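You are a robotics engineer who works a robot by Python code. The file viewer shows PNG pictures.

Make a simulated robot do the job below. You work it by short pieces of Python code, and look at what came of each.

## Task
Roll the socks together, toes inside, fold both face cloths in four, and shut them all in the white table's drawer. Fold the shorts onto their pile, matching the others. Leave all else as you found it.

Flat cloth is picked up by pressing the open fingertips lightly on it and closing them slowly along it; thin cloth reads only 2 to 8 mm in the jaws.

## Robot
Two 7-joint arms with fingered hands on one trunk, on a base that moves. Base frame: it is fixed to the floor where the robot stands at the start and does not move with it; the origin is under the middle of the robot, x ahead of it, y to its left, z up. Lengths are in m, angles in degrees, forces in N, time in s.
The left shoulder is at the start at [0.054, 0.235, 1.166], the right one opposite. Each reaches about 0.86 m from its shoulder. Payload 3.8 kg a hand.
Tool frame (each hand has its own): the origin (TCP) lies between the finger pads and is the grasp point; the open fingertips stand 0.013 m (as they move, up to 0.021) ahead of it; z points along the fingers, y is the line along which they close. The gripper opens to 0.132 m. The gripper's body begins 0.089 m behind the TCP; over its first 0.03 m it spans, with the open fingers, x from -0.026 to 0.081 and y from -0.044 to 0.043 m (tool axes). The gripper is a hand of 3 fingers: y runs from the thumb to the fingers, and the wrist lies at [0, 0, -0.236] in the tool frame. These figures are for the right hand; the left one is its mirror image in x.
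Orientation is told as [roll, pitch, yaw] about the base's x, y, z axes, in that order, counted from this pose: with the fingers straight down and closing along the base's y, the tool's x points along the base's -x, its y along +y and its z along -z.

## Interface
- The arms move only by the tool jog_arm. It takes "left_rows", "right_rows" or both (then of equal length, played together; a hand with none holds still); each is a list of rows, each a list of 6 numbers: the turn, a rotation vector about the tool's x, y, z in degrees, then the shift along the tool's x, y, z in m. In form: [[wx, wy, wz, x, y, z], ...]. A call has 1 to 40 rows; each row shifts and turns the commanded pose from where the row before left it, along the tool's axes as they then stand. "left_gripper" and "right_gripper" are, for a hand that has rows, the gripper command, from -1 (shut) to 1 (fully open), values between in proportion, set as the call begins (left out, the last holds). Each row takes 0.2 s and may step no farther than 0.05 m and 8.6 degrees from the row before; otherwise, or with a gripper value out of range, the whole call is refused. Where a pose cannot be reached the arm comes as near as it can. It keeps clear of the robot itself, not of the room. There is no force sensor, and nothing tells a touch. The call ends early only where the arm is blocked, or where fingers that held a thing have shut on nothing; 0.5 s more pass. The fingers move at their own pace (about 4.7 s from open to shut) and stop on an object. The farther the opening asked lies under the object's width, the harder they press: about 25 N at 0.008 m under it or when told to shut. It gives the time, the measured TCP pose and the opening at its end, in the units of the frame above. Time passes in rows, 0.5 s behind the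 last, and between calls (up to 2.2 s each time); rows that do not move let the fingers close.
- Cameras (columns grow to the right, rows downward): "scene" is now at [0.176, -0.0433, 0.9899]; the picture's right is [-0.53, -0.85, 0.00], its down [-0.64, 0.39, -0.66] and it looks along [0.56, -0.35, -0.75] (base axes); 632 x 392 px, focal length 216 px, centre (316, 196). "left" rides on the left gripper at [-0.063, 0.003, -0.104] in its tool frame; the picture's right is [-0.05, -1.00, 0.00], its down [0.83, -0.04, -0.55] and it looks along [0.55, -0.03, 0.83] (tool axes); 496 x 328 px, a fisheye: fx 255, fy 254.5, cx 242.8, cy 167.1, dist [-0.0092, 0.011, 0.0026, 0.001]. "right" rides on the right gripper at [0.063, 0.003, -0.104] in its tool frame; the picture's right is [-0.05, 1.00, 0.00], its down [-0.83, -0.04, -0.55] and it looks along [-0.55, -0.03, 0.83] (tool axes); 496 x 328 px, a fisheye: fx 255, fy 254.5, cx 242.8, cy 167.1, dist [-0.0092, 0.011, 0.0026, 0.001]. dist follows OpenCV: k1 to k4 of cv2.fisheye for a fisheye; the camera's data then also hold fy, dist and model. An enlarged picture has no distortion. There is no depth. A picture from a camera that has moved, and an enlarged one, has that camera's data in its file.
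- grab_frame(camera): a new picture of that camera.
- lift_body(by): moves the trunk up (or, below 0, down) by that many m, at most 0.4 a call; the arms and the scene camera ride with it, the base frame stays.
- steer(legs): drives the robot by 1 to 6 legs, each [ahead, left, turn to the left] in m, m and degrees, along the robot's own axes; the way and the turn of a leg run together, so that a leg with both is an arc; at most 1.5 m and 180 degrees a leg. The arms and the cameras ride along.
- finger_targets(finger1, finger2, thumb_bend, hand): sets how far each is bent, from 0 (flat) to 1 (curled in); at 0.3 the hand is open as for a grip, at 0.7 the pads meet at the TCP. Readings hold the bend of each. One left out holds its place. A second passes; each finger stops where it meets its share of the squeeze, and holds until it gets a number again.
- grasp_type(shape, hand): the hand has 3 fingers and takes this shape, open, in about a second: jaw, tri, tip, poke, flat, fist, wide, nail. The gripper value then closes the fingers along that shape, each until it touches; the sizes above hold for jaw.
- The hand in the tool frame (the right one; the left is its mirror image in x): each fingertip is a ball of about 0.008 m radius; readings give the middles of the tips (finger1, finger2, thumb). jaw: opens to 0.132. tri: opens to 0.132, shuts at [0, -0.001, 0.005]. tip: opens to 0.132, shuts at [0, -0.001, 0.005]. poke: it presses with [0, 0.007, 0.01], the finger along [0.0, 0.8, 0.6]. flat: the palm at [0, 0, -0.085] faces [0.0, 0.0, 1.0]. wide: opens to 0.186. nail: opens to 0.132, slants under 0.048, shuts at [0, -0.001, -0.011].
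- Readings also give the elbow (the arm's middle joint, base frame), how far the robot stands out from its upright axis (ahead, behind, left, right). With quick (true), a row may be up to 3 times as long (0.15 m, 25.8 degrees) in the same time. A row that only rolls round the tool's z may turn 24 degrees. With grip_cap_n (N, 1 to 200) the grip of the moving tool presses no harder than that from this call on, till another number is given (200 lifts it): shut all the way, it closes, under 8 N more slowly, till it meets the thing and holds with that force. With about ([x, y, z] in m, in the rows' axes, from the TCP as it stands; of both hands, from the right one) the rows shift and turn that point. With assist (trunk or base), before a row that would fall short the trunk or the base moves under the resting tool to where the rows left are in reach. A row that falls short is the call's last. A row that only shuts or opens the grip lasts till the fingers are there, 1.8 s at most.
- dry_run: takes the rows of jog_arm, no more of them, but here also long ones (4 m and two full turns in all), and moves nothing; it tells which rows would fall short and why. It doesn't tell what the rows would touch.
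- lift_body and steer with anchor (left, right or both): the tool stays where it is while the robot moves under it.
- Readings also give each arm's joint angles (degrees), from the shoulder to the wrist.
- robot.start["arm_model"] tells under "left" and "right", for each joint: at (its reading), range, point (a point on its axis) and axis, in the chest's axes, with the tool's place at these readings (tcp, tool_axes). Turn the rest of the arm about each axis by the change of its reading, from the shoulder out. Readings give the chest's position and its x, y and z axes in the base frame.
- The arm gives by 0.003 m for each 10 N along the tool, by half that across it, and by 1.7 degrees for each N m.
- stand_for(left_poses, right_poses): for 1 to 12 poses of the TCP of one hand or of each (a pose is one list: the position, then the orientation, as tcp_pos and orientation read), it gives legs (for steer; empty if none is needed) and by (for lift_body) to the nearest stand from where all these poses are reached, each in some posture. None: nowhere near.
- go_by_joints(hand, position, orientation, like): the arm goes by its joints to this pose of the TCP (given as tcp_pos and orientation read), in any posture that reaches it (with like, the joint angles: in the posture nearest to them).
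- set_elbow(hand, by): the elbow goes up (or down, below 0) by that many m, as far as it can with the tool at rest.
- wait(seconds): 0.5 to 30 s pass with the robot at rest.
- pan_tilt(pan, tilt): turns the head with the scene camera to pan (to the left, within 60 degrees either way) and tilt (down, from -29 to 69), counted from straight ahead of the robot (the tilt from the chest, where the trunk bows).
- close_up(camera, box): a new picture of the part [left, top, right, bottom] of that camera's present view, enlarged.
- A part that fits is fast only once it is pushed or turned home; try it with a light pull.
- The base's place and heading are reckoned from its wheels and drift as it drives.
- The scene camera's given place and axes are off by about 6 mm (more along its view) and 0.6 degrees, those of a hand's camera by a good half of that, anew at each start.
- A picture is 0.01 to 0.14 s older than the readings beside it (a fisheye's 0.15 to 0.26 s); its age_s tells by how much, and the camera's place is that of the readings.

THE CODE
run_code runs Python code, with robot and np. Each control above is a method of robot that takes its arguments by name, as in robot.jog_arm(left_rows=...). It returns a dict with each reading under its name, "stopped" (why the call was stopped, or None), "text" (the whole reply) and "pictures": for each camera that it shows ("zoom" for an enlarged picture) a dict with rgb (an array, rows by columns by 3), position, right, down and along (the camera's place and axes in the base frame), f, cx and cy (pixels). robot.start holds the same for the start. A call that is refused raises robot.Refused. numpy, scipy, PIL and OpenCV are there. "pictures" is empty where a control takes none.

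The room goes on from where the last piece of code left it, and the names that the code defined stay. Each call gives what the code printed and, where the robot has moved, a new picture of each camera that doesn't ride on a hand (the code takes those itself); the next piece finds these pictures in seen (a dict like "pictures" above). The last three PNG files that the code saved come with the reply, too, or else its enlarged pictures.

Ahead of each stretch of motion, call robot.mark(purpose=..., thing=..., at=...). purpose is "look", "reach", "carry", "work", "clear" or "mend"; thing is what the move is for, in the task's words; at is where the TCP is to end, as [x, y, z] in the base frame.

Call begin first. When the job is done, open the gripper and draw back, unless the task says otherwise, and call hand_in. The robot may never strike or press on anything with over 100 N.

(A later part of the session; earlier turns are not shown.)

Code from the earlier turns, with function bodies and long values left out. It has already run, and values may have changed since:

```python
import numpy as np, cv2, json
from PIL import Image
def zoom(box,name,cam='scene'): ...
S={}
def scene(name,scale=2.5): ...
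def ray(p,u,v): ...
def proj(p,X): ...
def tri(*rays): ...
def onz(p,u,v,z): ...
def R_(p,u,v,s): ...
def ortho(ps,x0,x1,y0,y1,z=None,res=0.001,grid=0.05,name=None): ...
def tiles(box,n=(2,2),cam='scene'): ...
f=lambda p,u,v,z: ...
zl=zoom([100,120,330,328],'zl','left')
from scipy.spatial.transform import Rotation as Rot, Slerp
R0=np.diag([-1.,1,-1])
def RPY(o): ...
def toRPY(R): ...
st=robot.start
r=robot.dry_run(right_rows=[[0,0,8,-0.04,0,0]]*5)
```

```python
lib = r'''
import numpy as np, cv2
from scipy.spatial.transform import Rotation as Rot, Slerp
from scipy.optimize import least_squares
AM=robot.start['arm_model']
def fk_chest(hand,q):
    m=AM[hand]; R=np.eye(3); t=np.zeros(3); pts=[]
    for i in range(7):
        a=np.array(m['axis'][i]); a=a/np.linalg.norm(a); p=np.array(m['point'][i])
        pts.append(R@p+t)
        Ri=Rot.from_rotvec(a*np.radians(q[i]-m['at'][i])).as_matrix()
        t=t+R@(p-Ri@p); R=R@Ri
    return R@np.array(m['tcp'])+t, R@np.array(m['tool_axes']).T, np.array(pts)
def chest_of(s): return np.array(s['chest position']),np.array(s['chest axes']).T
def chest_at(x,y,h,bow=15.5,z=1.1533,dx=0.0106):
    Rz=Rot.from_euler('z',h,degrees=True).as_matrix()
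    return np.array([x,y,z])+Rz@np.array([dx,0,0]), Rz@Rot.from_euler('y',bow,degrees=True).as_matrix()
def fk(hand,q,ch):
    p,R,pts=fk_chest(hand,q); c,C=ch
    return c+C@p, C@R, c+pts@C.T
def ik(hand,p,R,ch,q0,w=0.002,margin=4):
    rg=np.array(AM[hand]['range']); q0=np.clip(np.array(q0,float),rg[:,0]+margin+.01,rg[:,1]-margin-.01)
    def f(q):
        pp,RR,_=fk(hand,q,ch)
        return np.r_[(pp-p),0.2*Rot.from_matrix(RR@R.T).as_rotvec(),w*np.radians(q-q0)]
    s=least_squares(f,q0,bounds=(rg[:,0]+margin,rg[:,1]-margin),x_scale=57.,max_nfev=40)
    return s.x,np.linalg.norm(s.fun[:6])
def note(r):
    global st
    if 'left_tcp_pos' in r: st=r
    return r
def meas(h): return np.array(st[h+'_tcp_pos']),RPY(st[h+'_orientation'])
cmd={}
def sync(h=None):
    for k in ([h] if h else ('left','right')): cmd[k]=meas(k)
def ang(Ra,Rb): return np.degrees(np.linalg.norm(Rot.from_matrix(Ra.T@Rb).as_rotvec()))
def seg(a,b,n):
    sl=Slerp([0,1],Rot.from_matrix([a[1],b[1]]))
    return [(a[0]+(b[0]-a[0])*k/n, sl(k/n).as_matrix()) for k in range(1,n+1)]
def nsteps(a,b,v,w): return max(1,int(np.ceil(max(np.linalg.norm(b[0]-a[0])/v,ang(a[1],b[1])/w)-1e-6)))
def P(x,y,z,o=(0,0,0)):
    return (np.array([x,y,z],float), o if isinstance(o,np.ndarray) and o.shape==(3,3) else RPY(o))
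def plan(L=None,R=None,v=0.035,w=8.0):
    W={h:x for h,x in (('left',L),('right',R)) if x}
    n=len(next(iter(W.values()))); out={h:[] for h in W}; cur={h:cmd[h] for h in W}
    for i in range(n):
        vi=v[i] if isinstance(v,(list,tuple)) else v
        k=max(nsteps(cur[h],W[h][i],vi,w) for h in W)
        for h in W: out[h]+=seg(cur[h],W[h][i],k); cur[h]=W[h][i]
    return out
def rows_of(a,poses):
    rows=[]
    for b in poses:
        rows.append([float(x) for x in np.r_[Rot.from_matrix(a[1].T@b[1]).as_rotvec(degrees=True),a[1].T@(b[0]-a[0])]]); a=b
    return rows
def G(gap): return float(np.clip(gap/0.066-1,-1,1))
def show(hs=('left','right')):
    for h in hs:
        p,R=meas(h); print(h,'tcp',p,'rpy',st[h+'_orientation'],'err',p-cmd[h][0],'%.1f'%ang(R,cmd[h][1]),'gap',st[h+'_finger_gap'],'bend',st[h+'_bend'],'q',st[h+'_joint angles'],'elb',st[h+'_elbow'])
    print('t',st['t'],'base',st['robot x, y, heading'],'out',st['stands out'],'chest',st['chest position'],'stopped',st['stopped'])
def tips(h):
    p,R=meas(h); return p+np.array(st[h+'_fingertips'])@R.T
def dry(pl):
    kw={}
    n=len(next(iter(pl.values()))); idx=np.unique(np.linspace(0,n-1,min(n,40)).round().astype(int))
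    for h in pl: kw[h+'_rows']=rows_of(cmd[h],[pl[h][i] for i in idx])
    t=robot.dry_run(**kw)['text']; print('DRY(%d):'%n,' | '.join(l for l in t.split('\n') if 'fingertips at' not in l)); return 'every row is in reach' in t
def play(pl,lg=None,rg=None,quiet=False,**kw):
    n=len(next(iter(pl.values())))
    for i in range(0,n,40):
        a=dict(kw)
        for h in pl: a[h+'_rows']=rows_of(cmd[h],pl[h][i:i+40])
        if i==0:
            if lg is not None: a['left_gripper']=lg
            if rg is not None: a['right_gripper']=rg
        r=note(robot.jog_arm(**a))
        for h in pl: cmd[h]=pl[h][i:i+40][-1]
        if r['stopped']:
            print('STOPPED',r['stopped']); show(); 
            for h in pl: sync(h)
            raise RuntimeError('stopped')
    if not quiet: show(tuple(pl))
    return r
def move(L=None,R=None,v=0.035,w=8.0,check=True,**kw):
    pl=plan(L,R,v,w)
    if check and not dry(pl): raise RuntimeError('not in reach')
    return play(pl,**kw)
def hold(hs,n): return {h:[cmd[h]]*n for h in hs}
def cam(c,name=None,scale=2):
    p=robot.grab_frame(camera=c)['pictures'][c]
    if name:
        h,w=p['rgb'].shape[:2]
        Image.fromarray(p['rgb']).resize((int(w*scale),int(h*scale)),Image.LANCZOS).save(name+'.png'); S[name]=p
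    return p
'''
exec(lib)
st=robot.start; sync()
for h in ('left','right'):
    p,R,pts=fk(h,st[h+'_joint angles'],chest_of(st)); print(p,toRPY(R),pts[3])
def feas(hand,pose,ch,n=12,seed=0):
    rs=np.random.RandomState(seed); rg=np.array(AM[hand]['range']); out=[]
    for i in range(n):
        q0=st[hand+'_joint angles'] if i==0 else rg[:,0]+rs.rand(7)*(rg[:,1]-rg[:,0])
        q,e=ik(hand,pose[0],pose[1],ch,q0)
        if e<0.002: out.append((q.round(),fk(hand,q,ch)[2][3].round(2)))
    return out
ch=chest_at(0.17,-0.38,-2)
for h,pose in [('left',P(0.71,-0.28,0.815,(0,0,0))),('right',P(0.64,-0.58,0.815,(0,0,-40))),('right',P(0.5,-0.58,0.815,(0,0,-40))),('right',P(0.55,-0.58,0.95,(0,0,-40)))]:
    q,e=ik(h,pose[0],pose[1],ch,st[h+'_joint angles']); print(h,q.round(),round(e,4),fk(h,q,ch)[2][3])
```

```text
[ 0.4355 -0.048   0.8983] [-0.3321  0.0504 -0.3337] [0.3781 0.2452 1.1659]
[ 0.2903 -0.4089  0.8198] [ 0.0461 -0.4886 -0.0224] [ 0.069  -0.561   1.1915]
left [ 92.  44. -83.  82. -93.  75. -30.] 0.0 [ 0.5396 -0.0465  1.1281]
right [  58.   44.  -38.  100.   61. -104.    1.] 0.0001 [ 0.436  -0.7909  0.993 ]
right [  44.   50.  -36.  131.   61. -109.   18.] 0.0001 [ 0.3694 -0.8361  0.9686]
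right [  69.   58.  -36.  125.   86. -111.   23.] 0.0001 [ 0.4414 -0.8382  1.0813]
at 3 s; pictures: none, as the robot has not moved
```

```python
st=note(robot.wait(seconds=0.5)) if False else st
robot.mark(purpose="reach",thing="socks",at=[0.58,-0.57,0.97])
move(L=[P(0.45,0.02,0.93),P(0.49,0.11,0.97)],R=[P(0.30,-0.38,0.90),P(0.41,-0.20,0.97)],v=0.04)
cam('left','l1');cam('right','r1')
```

```text
DRY(9): every row is in reach
STOPPED stopped in row 9 (left hand): the arm was blocked; the commanded pose is now the measured one
left tcp [0.4769 0.0676 0.9618] rpy [0.0, 0.2, -0.9] err [-0.0131 -0.0424 -0.0082] 0.9 gap 0.132 bend [0.3, 0.3, 0.3] q [104.0, 47.5, -75.0, 97.1, -83.6, 88.8, -18.8] elb [0.358, 0.3429, 1.2009]
right tcp [ 0.3831 -0.2436  0.953 ] rpy [0.0, 0.5, 0.0] err [-0.0269 -0.0436 -0.017 ] 0.5 gap 0.132 bend [0.3, 0.3, 0.3] q [-34.4, 143.0, 46.0, 118.5, 117.1, -58.6, -37.5] elb [0.207, -0.434, 1.3351]
t 6.4 base [-0.0003, 0.0007, -0.2] out [0.56, 0.28, 0.41, 0.51] chest [0.0099, -0.0011, 1.153] stopped stopped in row 9 (left hand): the arm was blocked; the commanded pose is now the measured one
Traceback (most recent call last):
  File "code10", line 4, in <module>
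    move(L=[P(0.45,0.02,0.93),P(0.49,0.11,0.97)],R=[P(0.30,-0.38,0.90),P(0.41,-0.20,0.97)],v=0.04)
    ~~~~^^^^^^^^^^^^^^^^^^^^^^^^^^^^^^^^^^^^^^^^^^^^^^^^^^^^^^^^^^^^^^^^^^^^^^^^^^^^^^^^^^^^^^^^^^
RuntimeError: stopped
at 6 s; pictures: scene
```

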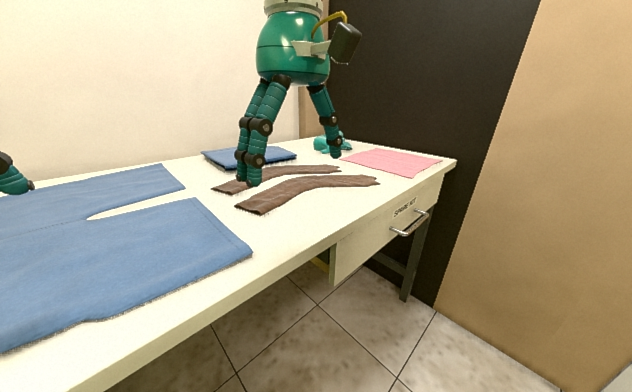

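```python
cam('left','l1');cam('right','r1')
T3=tiles([190,120,470,250],(3,2))
S['s3']=cam('scene')
_=ortho([S['s3']]+T3,0.3,1.15,-1.15,-0.1,res=0.001,name='map')
```

```text
at 6 s; pictures: l1.png, r1.png, map.png
```

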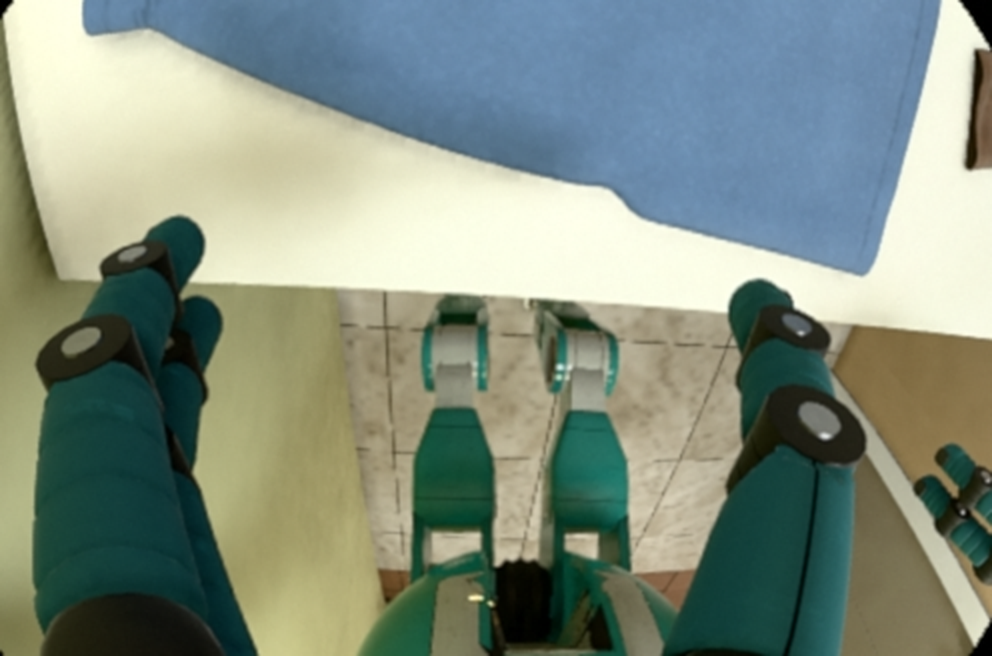

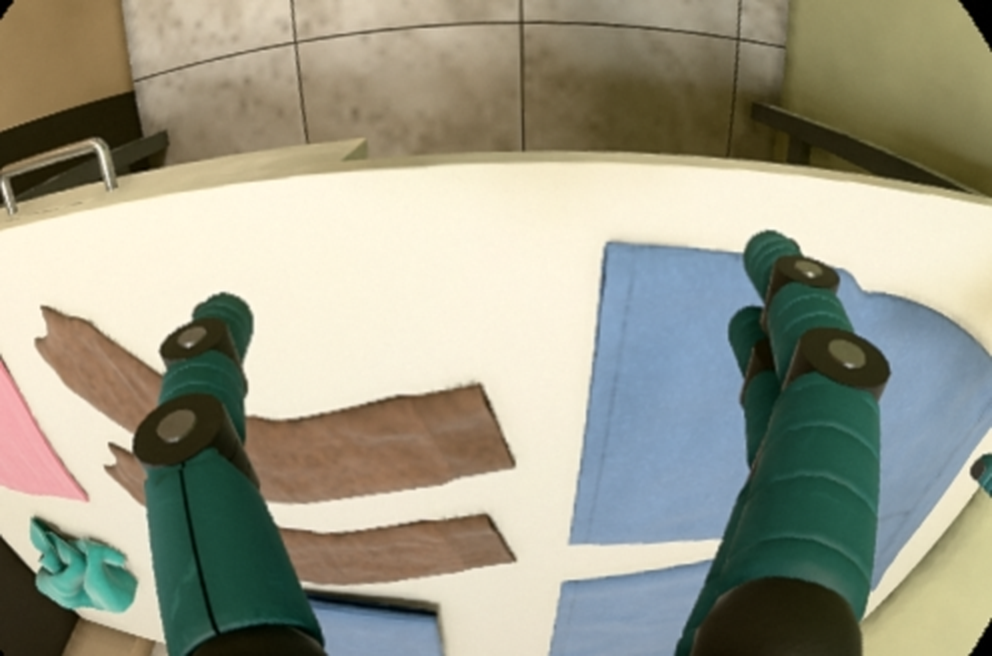

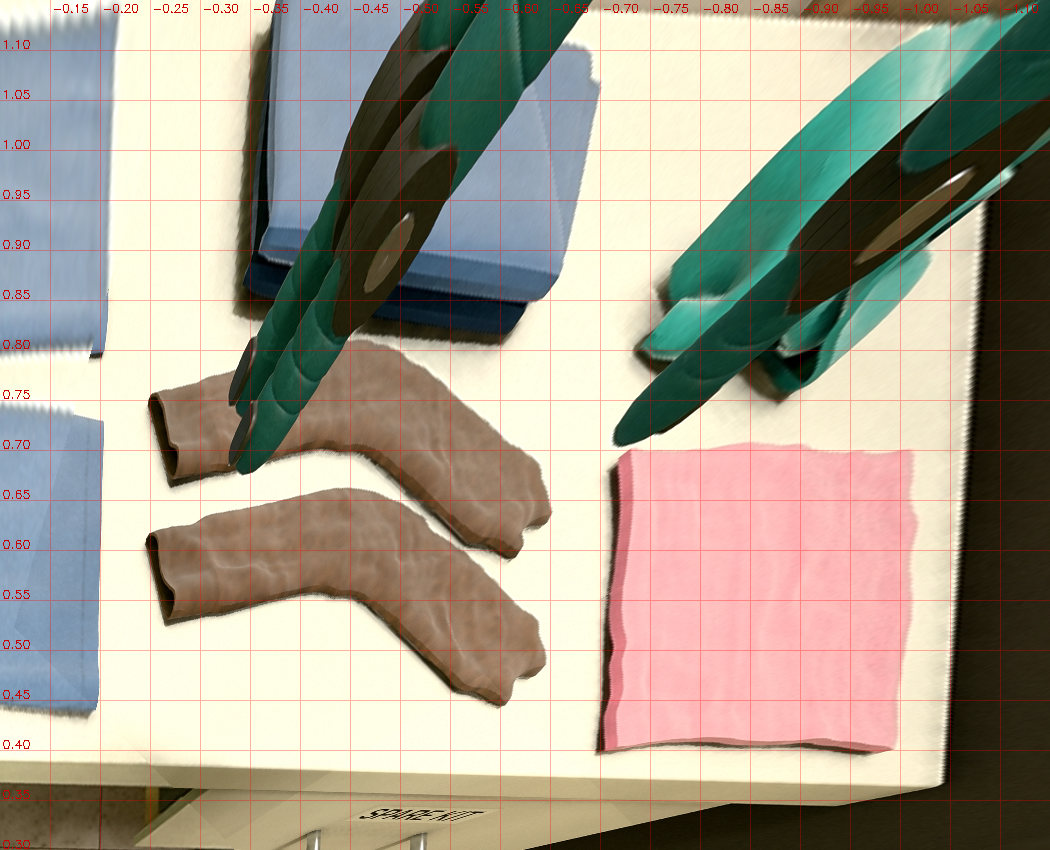

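```python
print('hem corner',tri(R_(S['l0'],791,242,2),R_(S['l1'],868,274,2),R_(S['r1'],607,242,2),R_(S['r0'],906,505,2)))
print('hem corner2',tri(R_(S['l1'],868,274,2),R_(S['r1'],607,242,2)))
print('cuff near',tri(R_(S['l0'],945,88,2),R_(S['l1'],970,168,2),R_(S['r1'],480,384,2)))
print('table corner',tri(R_(S['l1'],59,278,2),R_(S['s1'],427,593,2.5)))
print('handle L',tri(R_(S['r0'],200,292,2),R_(S['r1'],100,143,2)),'R',tri(R_(S['r0'],40,306,2),R_(S['r1'],3,176,2)))
print('drawer corner',tri(R_(S['r0'],588,302,2),R_(S['r1'],362,140,2)))
robot.mark(purpose="reach",thing="socks",at=[0.55,-0.62,0.95])
r=note(robot.steer(legs=[[0.0,-0.15,0],[0.16,-0.23,0]])); sync(); show()
r=note(robot.pan_tilt(pan=-10,tilt=38))
S['s4']=cam('scene'); cam('left','l2');cam('right','r2')
T4=tiles([100,40,560,300],(3,2))
_=ortho([S['s4']]+T4,0.3,1.15,-1.15,-0.1,res=0.001,name='map')
```

```text
hem corner (array([ 0.428 , -0.1865,  0.8117]), [0.0005, 0.0051, 0.005, 0.003])
hem corner2 (array([ 0.428 , -0.1851,  0.8159]), [0.0044, 0.0044])
cuff near (array([ 0.5194, -0.2559,  0.8143]), [0.0008, 0.0033, 0.0039])
table corner (array([0.405 , 0.3842, 0.8031]), [0.0021, 0.0021])
handle L (array([ 0.3465, -0.5798,  0.6854]), [0.0008, 0.0008]) R (array([ 0.3457, -0.7395,  0.6815]), [0.0008, 0.0008])
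drawer corner (array([ 0.3957, -0.347 ,  0.6396]), [0.0001, 0.0001])
left tcp [ 0.6345 -0.3029  0.9619] rpy [-0.1, 0.1, -0.5] err [0. 0. 0.] 0.0 gap 0.132 bend [0.3, 0.3, 0.3] q [104.0, 47.5, -75.0, 97.1, -83.6, 88.8, -18.7] elb [0.5141, -0.0301, 1.201]
right tcp [ 0.5425 -0.6149  0.954 ] rpy [-0.1, 0.4, 0.4] err [0. 0. 0.] 0.0 gap 0.132 bend [0.3, 0.3, 0.3] q [-34.3, 143.0, 46.0, 118.5, 117.1, -58.6, -37.5] elb [0.368, -0.8069, 1.335]
t 10.7 base [0.1545, -0.3734, 0.1] out [0.56, 0.28, 0.41, 0.51] chest [0.1675, -0.3748, 1.153] stopped None
at 12 s; pictures: scene, l2.png, r2.png, map.png
```

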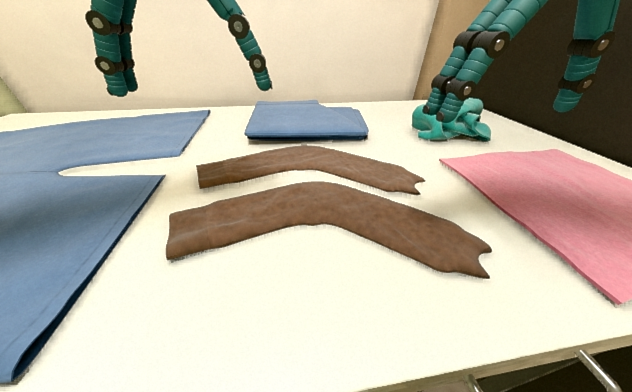

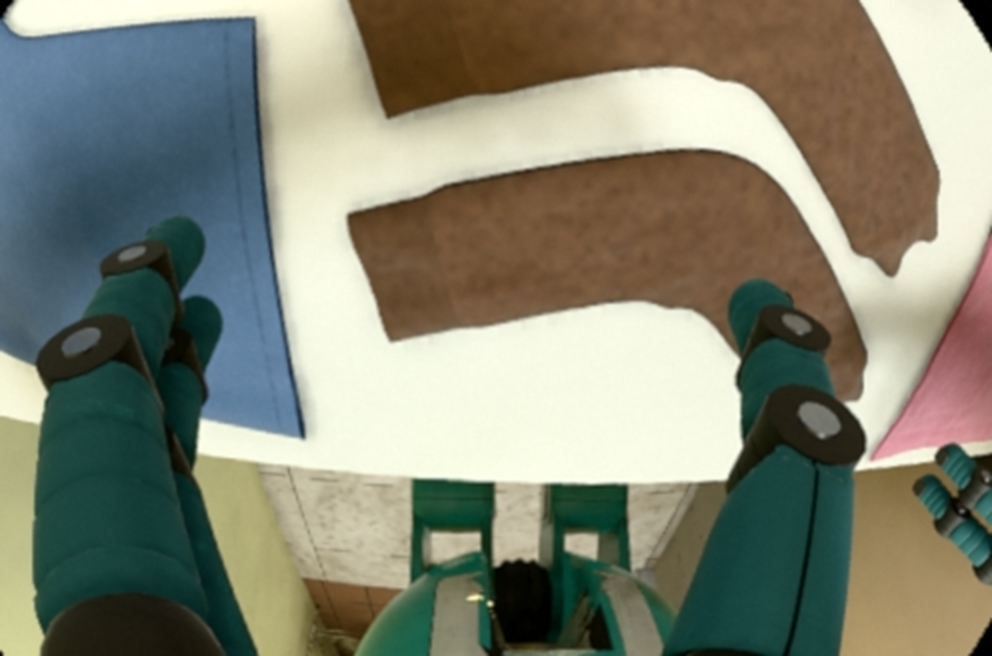

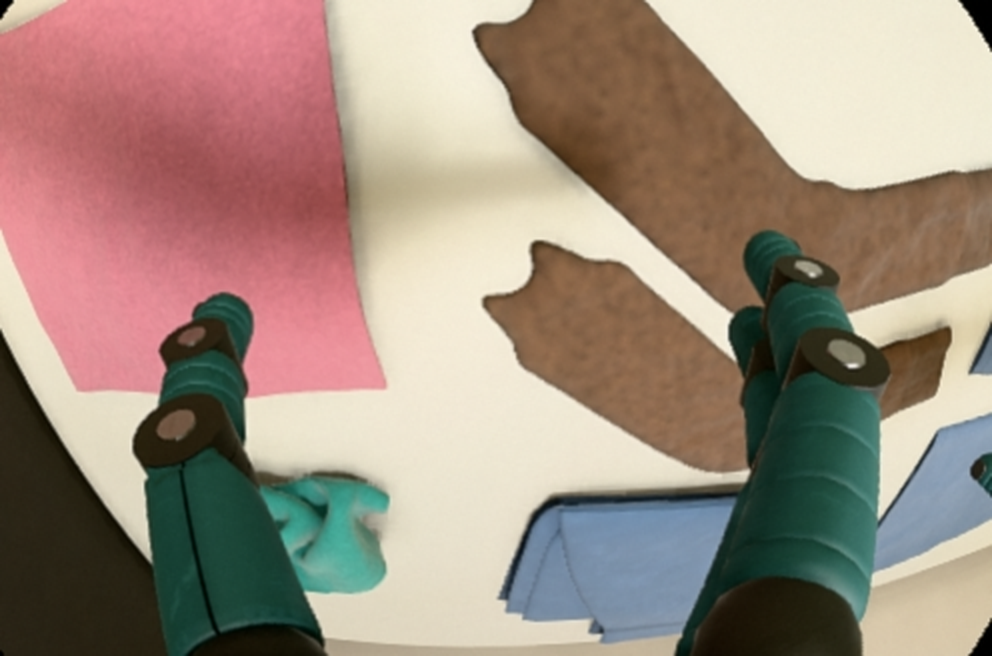

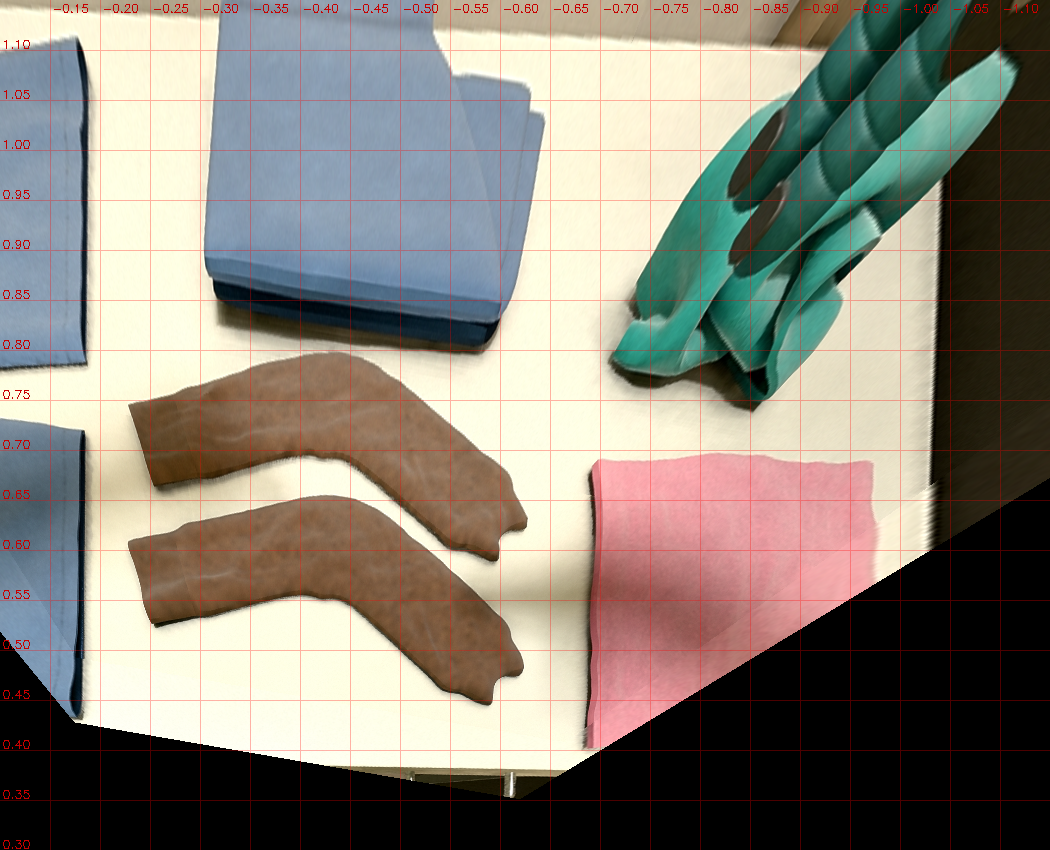

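```python
def sc(name,u,v): return ray(S[name],u,v)
print('near cuff near corner',tri(R_(S['l2'],391,341,2),sc('s4',167,259)))
print('near cuff far corner',tri(R_(S['l2'],348,214,2),sc('s4',169,213)))
print('far cuff near corner',tri(R_(S['l2'],389,118,2),sc('s4',199,188),R_(S['r2'],949,328,2)))
print('far toe tip',tri(R_(S['l2'],893,275,2),sc('s4',421,194),R_(S['r2'],536,241,2)))
print('far toe tip2',tri(R_(S['l2'],936,238,2),sc('s4',424,179),R_(S['r2'],483,301,2)))
print('near toe tip2',tri(sc('s4',493,251),R_(S['r2'],474,30,2)))
print('pink far left',tri(sc('s4',441,160),R_(S['r2'],386,387,2)))
a=ortho(S['l2'],0.38,0.85,-0.72,-0.15,z=0.808,res=0.0008)
b=ortho(S['r2'],0.38,0.85,-0.72,-0.15,z=0.808,res=0.0008)
c=ortho(T4,0.38,0.85,-0.72,-0.15,z=0.808,res=0.0008)
Image.fromarray(np.vstack([np.hstack([a,b]),np.hstack([c,c*0])])).save('map.png')
zp=zoom([235,90,380,150],'zp')
zq=zoom([230,230,400,328],'zq','right')
```

```text
near cuff near corner (array([ 0.5212, -0.2524,  0.8087]), [0.0037, 0.0037])
near cuff far corner (array([ 0.6021, -0.2296,  0.8068]), [0.0012, 0.0012])
far cuff near corner (array([ 0.6535, -0.2544,  0.8103]), [0.0021, 0.0038, 0.0037])
far toe tip (array([ 0.5874, -0.5937,  0.8059]), [0.0035, 0.0024, 0.0026])
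far toe tip2 (array([ 0.6231, -0.6224,  0.8072]), [0.0044, 0.0028, 0.0018])
near toe tip2 (array([ 0.4753, -0.6187,  0.8018]), [0.0008, 0.0008])
pink far left (array([ 0.6781, -0.687 ,  0.8073]), [0.0032, 0.0032])
at 12 s; pictures: map.png, zp.png, zq.png
```

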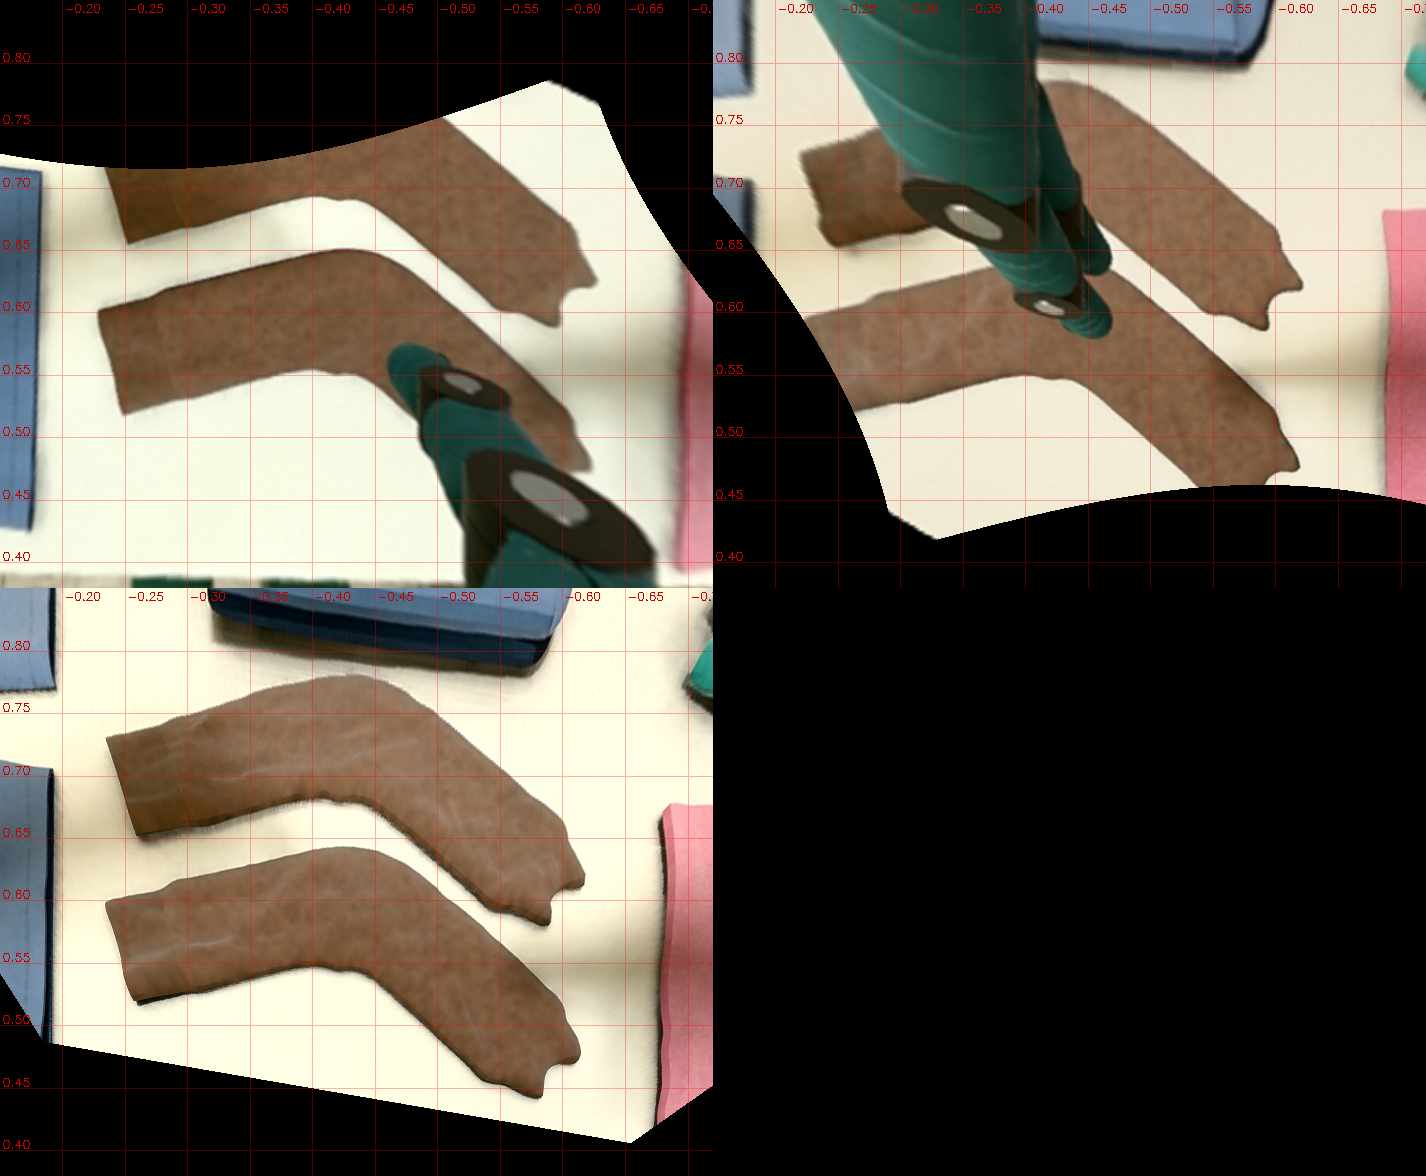

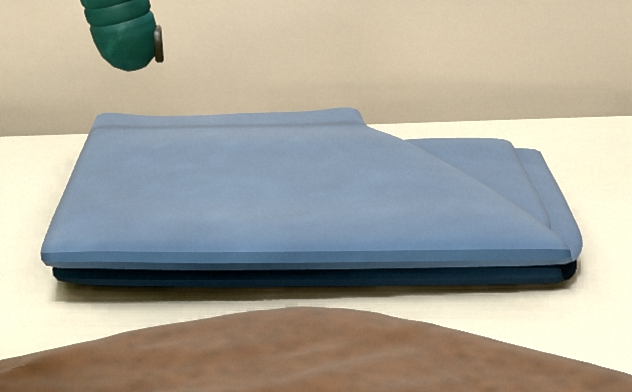

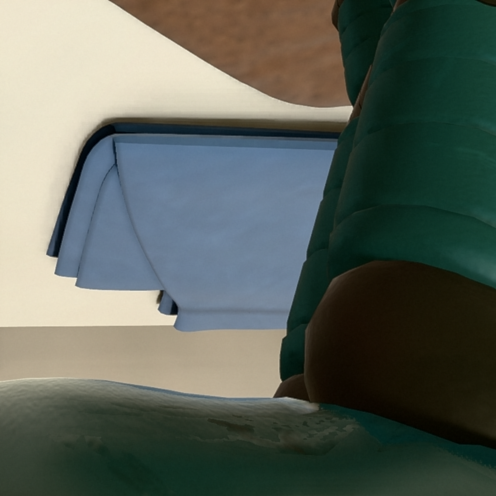

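```python
robot.mark(purpose="reach",thing="far sock",at=[0.643,-0.563,0.84])
move(L=[P(0.70,-0.292,0.90,(0,0,10)),P(0.704,-0.292,0.84,(0,0,13))],R=[P(0.63,-0.57,0.90,(0,0,-32)),P(0.643,-0.563,0.84,(0,0,-41))],v=0.012,w=4,lg=G(0.045),rg=G(0.045))
print(st['left_fingertips'],st['right_fingertips'])
cam('left','l3');cam('right','r3');zoom([170,100,470,286],'z')
```

```text
DRY(16): right hand would fall short: row 7, 8, 9, 10, 11, 12, 13, 14, 15, 16 (row 7: joint 1, 2 at its end (1 is at the shoulder); short by 0.01 m and 2.0 degrees; another posture of the arm reaches the last pose; with assist the robot looks for a place from which the rows are in reach)
Traceback (most recent call last):
  File "code14", line 3, in <module>
    move(L=[P(0.70,-0.292,0.90,(0,0,10)),P(0.704,-0.292,0.84,(0,0,13))],R=[P(0.63,-0.57,0.90,(0,0,-32)),P(0.643,-0.563,0.84,(0,0,-41))],v=0.012,w=4,lg=G(0.045),rg=G(0.045))
    ~~~~^^^^^^^^^^^^^^^^^^^^^^^^^^^^^^^^^^^^^^^^^^^^^^^^^^^^^^^^^^^^^^^^^^^^^^^^^^^^^^^^^^^^^^^^^^^^^^^^^^^^^^^^^^^^^^^^^^^^^^^^^^^^^^^^^^^^^^^^^^^^^^^^^^^^^^^^^^^^^^^^^^^^
RuntimeError: not in reach
at 12 s; pictures: scene
```

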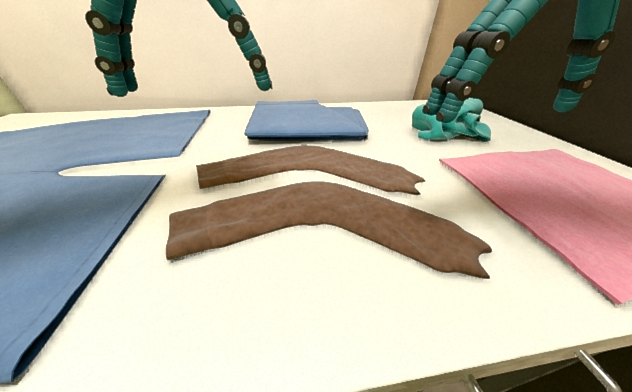

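```python
ch=chest_of(st)
def family(hand,pose,ch,n=30):
    out=feas(hand,pose,ch,n)
    out.sort(key=lambda t:t[1][2])
    rg=np.array(AM[hand]['range'])
    for q,e in out: print(q,e,'margin',np.minimum(q-rg[:,0],rg[:,1]-q).min())
family('right',P(0.643,-0.563,0.86,(0,0,-41)),ch,40)
```

```text
[  61.   43.  -32.  101.   63. -111.    3.] [ 0.45 -0.77  1.  ] margin 4.0
[  61.   43.  -32.  101.   63. -111.    3.] [ 0.45 -0.77  1.  ] margin 4.0
[  61.   43.  -32.  101.   63. -111.    3.] [ 0.45 -0.77  1.  ] margin 4.0
[  62.   45.  -35.  101.   65. -109.    5.] [ 0.45 -0.78  1.01] margin 6.0
[  64.   47.  -39.  101.   68. -106.    6.] [ 0.45 -0.78  1.03] margin 9.0
[  65.   49.  -41.  101.   69. -104.    7.] [ 0.46 -0.79  1.03] margin 11.0
[ 78.  58. -61. 102.  80. -89.  11.] [ 0.47 -0.81  1.1 ] margin 26.0
[ 80.  58. -64. 102.  81. -88.  11.] [ 0.47 -0.81  1.11] margin 27.0
[  84.   60.  -71.  102.  -96.   83. -168.] [ 0.47 -0.81  1.13] margin 4.0
[  87.   61.  -74.  102.  -94.   81. -168.] [ 0.47 -0.8   1.14] margin 4.0
[  86.   60.  -73.  102.  -95.   82. -168.] [ 0.47 -0.81  1.14] margin 4.0
[  88.   61.  -76.  102.  -93.   80. -168.] [ 0.47 -0.8   1.15] margin 4.0
[  93.   62.  -83.  102.  -90.   76. -168.] [ 0.48 -0.8   1.17] margin 4.0
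[  98.   62.  -90.  102.  -88.   72. -168.] [ 0.48 -0.8   1.19] margin 4.0
[ 101.   62.  -94.  102.  -86.   69. -168.] [ 0.48 -0.79  1.2 ] margin 4.0
[ 105.   61. -100.  102.   96.  -66.   11.] [ 0.48 -0.79  1.21] margin 42.0
[ 114.   59. -112.  102.  102.  -58.   10.] [ 0.49 -0.77  1.25] margin 35.0
[ 133.   46. -143.  101.  128.  -38.   -3.] [ 0.49 -0.69  1.32] margin 4.0
at 12 s; pictures: none, as the robot has not moved
```

```python
tg=P(0.643,-0.563,0.90,(0,0,-41))
q1,e=ik('right',tg[0],tg[1],ch,[85,60,-70,102,84,-84,11]); print(q1,e)
q0=np.array(st['right_joint angles'])
for s in np.linspace(0,1,9):
    p,R,pts=fk('right',q0+(q1-q0)*s,ch); print(p,toRPY(R).round(),pts[3])
```

```text
[ 87.4799  61.4535 -68.2879 102.9321  88.0717 -87.2798  11.6945] 1.8795278188135452e-06
[ 0.5438 -0.6157  0.9538] [-0.  0.  0.] [ 0.3679 -0.8076  1.335 ]
[ 0.5705 -0.7039  0.993 ] [ -0.  -7. -17.] [ 0.3124 -0.8484  1.3373]
[ 0.5743 -0.7693  1.0071] [  4.  -9. -32.] [ 0.27   -0.8854  1.3114]
[ 0.5735 -0.8017  0.9925] [  9.  -7. -45.] [ 0.2508 -0.9138  1.2655]
[ 0.5804 -0.796   0.96  ] [ 12.  -1. -52.] [ 0.26   -0.9288  1.2118]
[ 0.5964 -0.7557  0.9258] [ 12.   5. -53.] [ 0.2963 -0.9265  1.164 ]
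[ 0.6152 -0.6923  0.9023] [ 10.   8. -51.] [ 0.3519 -0.9048  1.1339]
[ 0.6307 -0.6228  0.8938] [  6.   7. -47.] [ 0.4149 -0.8643  1.1292]
[ 0.643 -0.563  0.9  ] [  0.  -0. -41.] [ 0.4717 -0.8076  1.1514]
at 12 s; pictures: none, as the robot has not moved
```

```python
robot.mark(purpose="reach",thing="far sock",at=[0.643,-0.563,0.84])
r=note(robot.set_elbow(hand='right',by=-0.17)); show(('right',))
move(L=[P(0.70,-0.292,0.90,(0,0,10)),P(0.704,-0.292,0.84,(0,0,13))],R=[P(0.63,-0.57,0.90,(0,0,-32)),P(0.643,-0.563,0.84,(0,0,-41))],v=0.012,w=4,lg=G(0.045),rg=G(0.045))
print(st['left_fingertips'],st['right_fingertips'])
cam('left','l3');cam('right','r3');zoom([170,100,470,286],'z')
```

```text
right tcp [ 0.5437 -0.6159  0.9536] rpy [0.0, 0.4, 0.4] err [ 0.0012 -0.001  -0.0004] 0.1 gap 0.132 bend [0.3, 0.3, 0.3] q [-66.5, 135.9, 83.9, 117.5, 103.2, -75.3, -31.0] elb [0.3738, -0.8507, 1.2601]
t 13.7 base [0.1547, -0.3737, 0.1] out [0.56, 0.28, 0.41, 0.55] chest [0.1683, -0.3755, 1.1535] stopped None
DRY(16): right hand would fall short: row 7, 8, 9, 10, 11, 12, 13, 14, 15, 16 (row 7: joint 1, 2 at its end (1 is at the shoulder); short by 0.01 m and 2.0 degrees; another posture of the arm reaches the last pose; with assist the robot looks for a place from which the rows are in reach)
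Traceback (most recent call last):
  File "code17", line 4, in <module>
    move(L=[P(0.70,-0.292,0.90,(0,0,10)),P(0.704,-0.292,0.84,(0,0,13))],R=[P(0.63,-0.57,0.90,(0,0,-32)),P(0.643,-0.563,0.84,(0,0,-41))],v=0.012,w=4,lg=G(0.045),rg=G(0.045))
    ~~~~^^^^^^^^^^^^^^^^^^^^^^^^^^^^^^^^^^^^^^^^^^^^^^^^^^^^^^^^^^^^^^^^^^^^^^^^^^^^^^^^^^^^^^^^^^^^^^^^^^^^^^^^^^^^^^^^^^^^^^^^^^^^^^^^^^^^^^^^^^^^^^^^^^^^^^^^^^^^^^^^^^^^
RuntimeError: not in reach
at 14 s; pictures: scene
```

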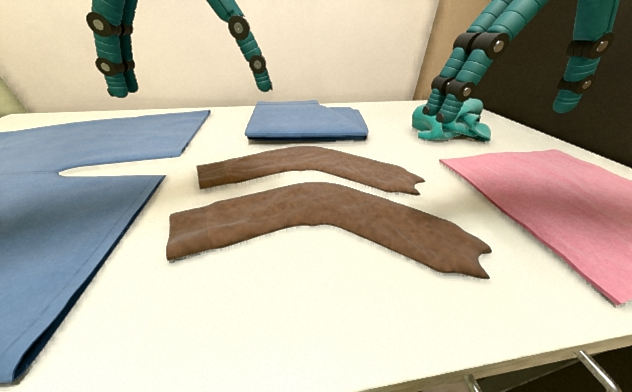

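```python
robot.mark(purpose="reach",thing="far sock",at=[0.643,-0.563,0.84])
r=note(robot.go_by_joints(hand='right',position=[0.643,-0.563,0.92],orientation=[0,0,-41],like=[87,61,-68,103,88,-87,12])); sync('right'); show(('right',))
move(L=[P(0.70,-0.292,0.90,(0,0,10)),P(0.704,-0.292,0.84,(0,0,13))],R=[P(0.643,-0.563,0.88,(0,0,-41)),P(0.643,-0.563,0.84,(0,0,-41))],v=0.011,w=4,lg=G(0.045),rg=G(0.045))
print(st['left_fingertips'],st['right_fingertips'])
cam('left','l3');cam('right','r3');zoom([170,100,470,286],'z')
```

```text
right tcp [ 0.6432 -0.5634  0.9206] rpy [0.1, 0.0, -41.1] err [0. 0. 0.] 0.0 gap 0.132 bend [0.3, 0.3, 0.3] q [87.9, 61.9, -65.0, 103.3, 89.1, -90.5, 11.8] elb [0.4711, -0.8089, 1.154]
t 19.6 base [0.1547, -0.3737, 0.1] out [0.56, 0.28, 0.41, 0.5] chest [0.1689, -0.3759, 1.1521] stopped None
DRY(15): every row is in reach
left tcp [ 0.7045 -0.2928  0.8395] rpy [0.2, 0.1, 13.0] err [ 0.0005 -0.0008 -0.0005] 0.2 gap 0.0451 bend [0.57, 0.57, 0.56] q [94.6, 38.4, -79.9, 76.7, -92.3, 79.9, -19.0] elb [0.525, -0.0608, 1.131]
right tcp [ 0.6429 -0.5629  0.8396] rpy [0.1, 0.0, -41.1] err [-0.0001  0.0001 -0.0004] 0.1 gap 0.044 bend [0.56, 0.56, 0.57] q [80.6, 58.4, -68.2, 101.1, 81.3, -83.7, 11.3] elb [0.4702, -0.8051, 1.1121]
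t 23.1 base [0.1548, -0.3737, 0.1] out [0.63, 0.28, 0.39, 0.5] chest [0.1689, -0.3758, 1.1521] stopped None
[[-0.0118, 0.0296, 0.0045], [0.0129, 0.0295, 0.0049], [0.0004, -0.032, 0.0041]] [[0.0116, 0.0307, 0.006], [-0.0125, 0.0309, 0.0064], [-0.0003, -0.0309, 0.0043]]
at 23 s; pictures: scene, l3.png, r3.png, z.png
```

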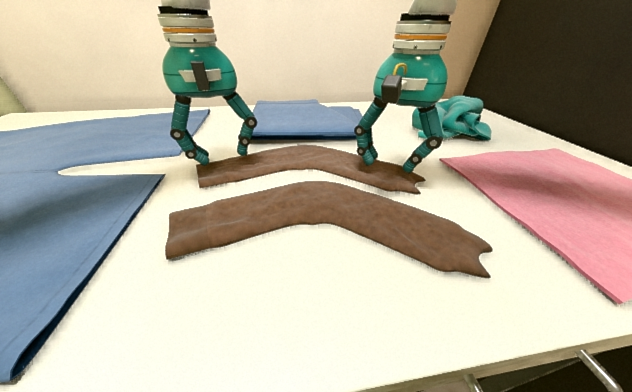

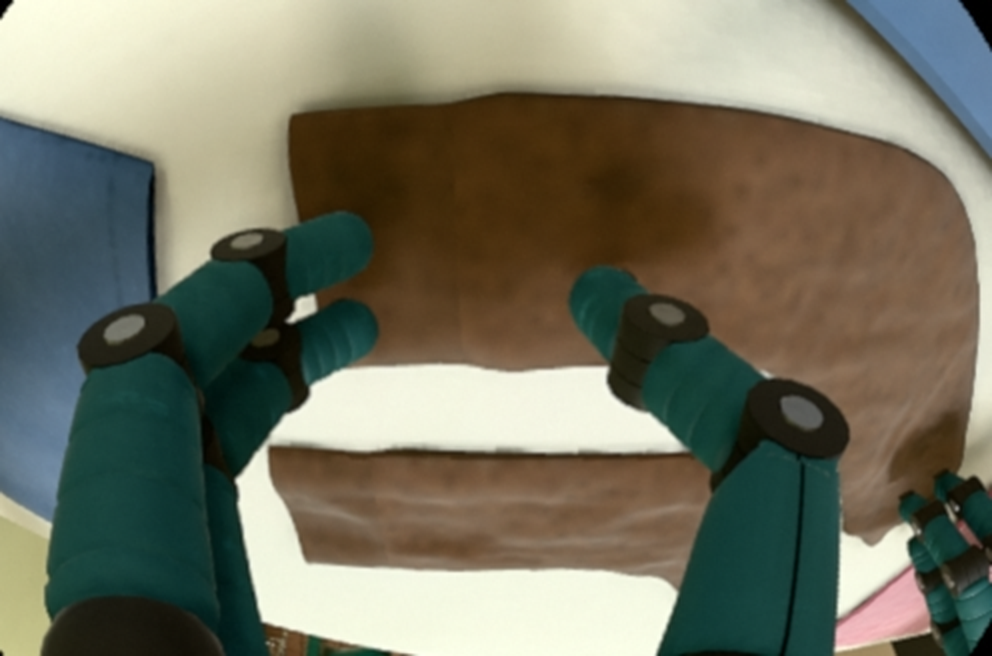

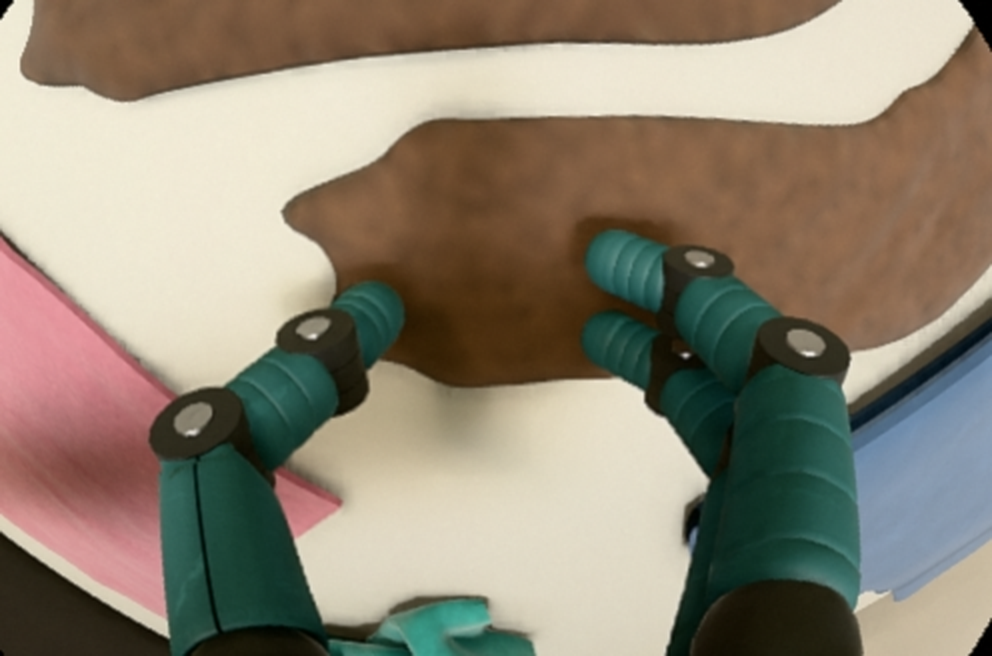

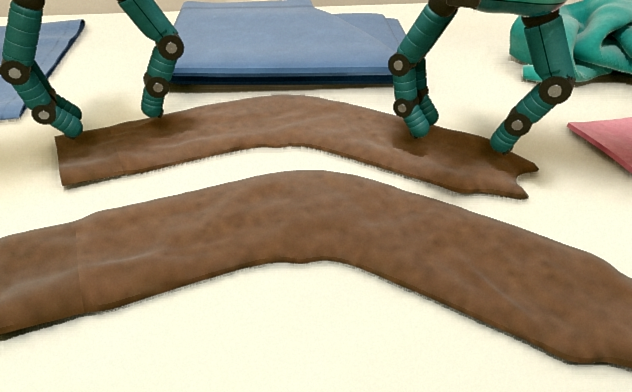

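```python
print('cuff corner',tri(R_(S['l3'],270,447,2),R_(S['l2'],348,214,2)), tri(R_(S['l3'],306,562,2),R_(S['l2'],391,341,2)))
print('toe',tri(R_(S['r3'],283,211,2),R_(S['r2'],536,241,2)),'pink',tri(R_(S['r3'],341,503,2),R_(S['r2'],386,387,2)))
def at(h,dx=0,dy=0,dz=0,z=None):
    p=cmd[h][0]+np.array([dx,dy,dz])
    if z is not None: p[2]=z
    return (p,cmd[h][1])
def brief(hs=('left','right')):
    for h in hs:
        p,R=meas(h); print(h,'z %.4f'%p[2],'err',p-cmd[h][0],'gap',st[h+'_finger_gap'],'tipsz',np.array(st[h+'_fingertips'])[:,2],'tipsy',np.array(st[h+'_fingertips'])[:,1],'rpy',st[h+'_orientation'])
move(L=[at('left',z=0.820)],R=[at('right',z=0.820)],v=0.007,check=False,quiet=True); brief()
move(L=[at('left',z=0.817)],R=[at('right',z=0.817)],v=0.007,check=False,quiet=True); brief()
cam('left','l3');cam('right','r3');zoom([170,110,470,236],'z')
```

```text
cuff corner (array([ 0.6032, -0.2296,  0.8111]), [0.0, 0.0]) (array([ 0.5246, -0.2492,  0.8167]), [0.0013, 0.0013])
toe (array([ 0.5881, -0.5922,  0.807 ]), [0.0019, 0.0019]) pink (array([ 0.6791, -0.6849,  0.8112]), [0.0005, 0.0005])
left z 0.8193 err [ 0.001  -0.0003 -0.0007] gap 0.0451 tipsz [0.0045 0.0049 0.0041] tipsy [ 0.0296  0.0295 -0.032 ] rpy [0.2, 0.0, 13.0]
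right z 0.8204 err [0.0008 0.0001 0.0004] gap 0.044 tipsz [0.0046 0.0061 0.0043] tipsy [ 0.0296  0.0295 -0.0309] rpy [0.3, -0.1, -41.1]
left z 0.8170 err [ 0.0003 -0.0003  0.    ] gap 0.0451 tipsz [0.0045 0.0049 0.0041] tipsy [ 0.0296  0.0295 -0.032 ] rpy [0.2, 0.0, 13.0]
right z 0.8195 err [0.0009 0.0002 0.0025] gap 0.0448 tipsz [0.0046 0.0061 0.0032] tipsy [ 0.0296  0.0295 -0.0312] rpy [0.5, -0.1, -41.0]
at 25 s; pictures: scene, l3.png, r3.png, z.png
```

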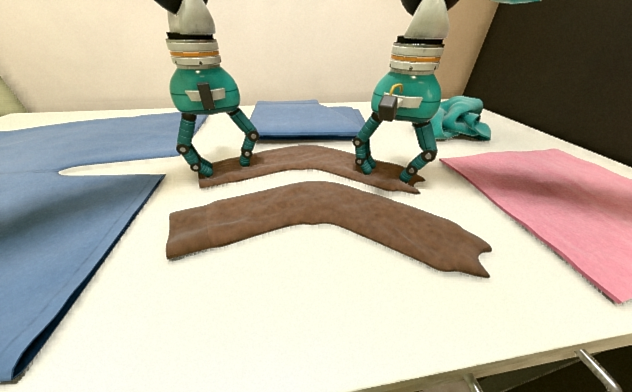

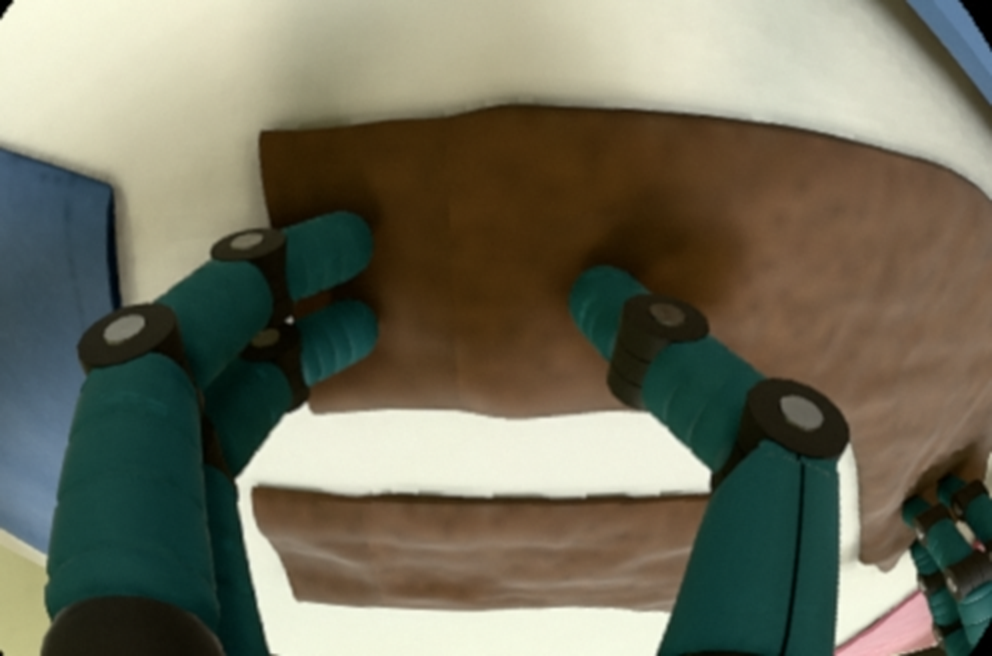

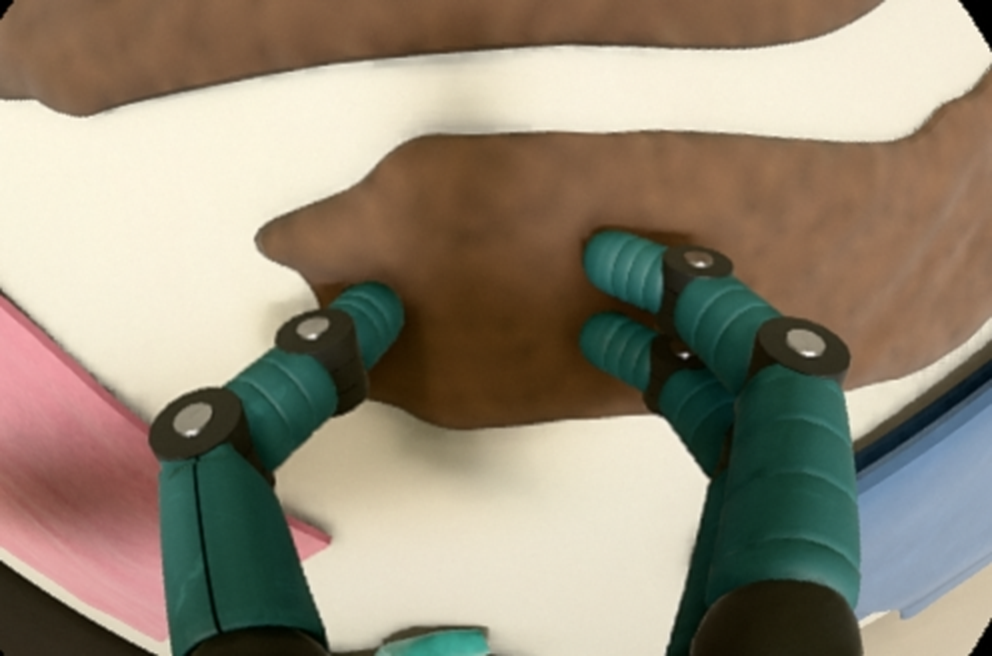

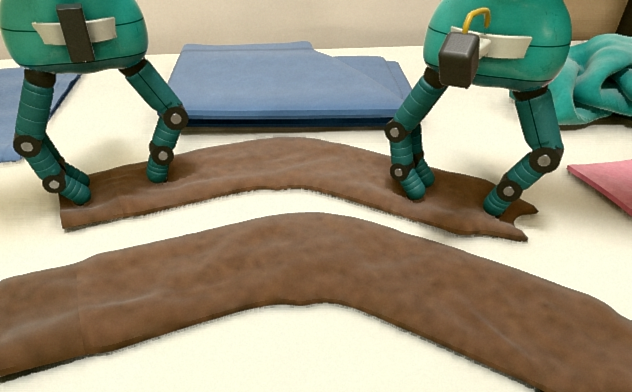

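```python
move(L=[at('left',z=0.8145)],v=0.007,check=False,quiet=True); brief()
```

```text
left z 0.8166 err [ 0.0007 -0.0008  0.0021] gap 0.0448 tipsz [0.0045 0.0049 0.0041] tipsy [ 0.0296  0.0295 -0.0309] rpy [0.1, 0.0, 13.0]
right z 0.8195 err [0.0008 0.0001 0.0025] gap 0.0454 tipsz [0.0046 0.0061 0.0032] tipsy [ 0.0296  0.0295 -0.0312] rpy [0.3, 0.0, -40.9]
at 25 s; pictures: scene
```

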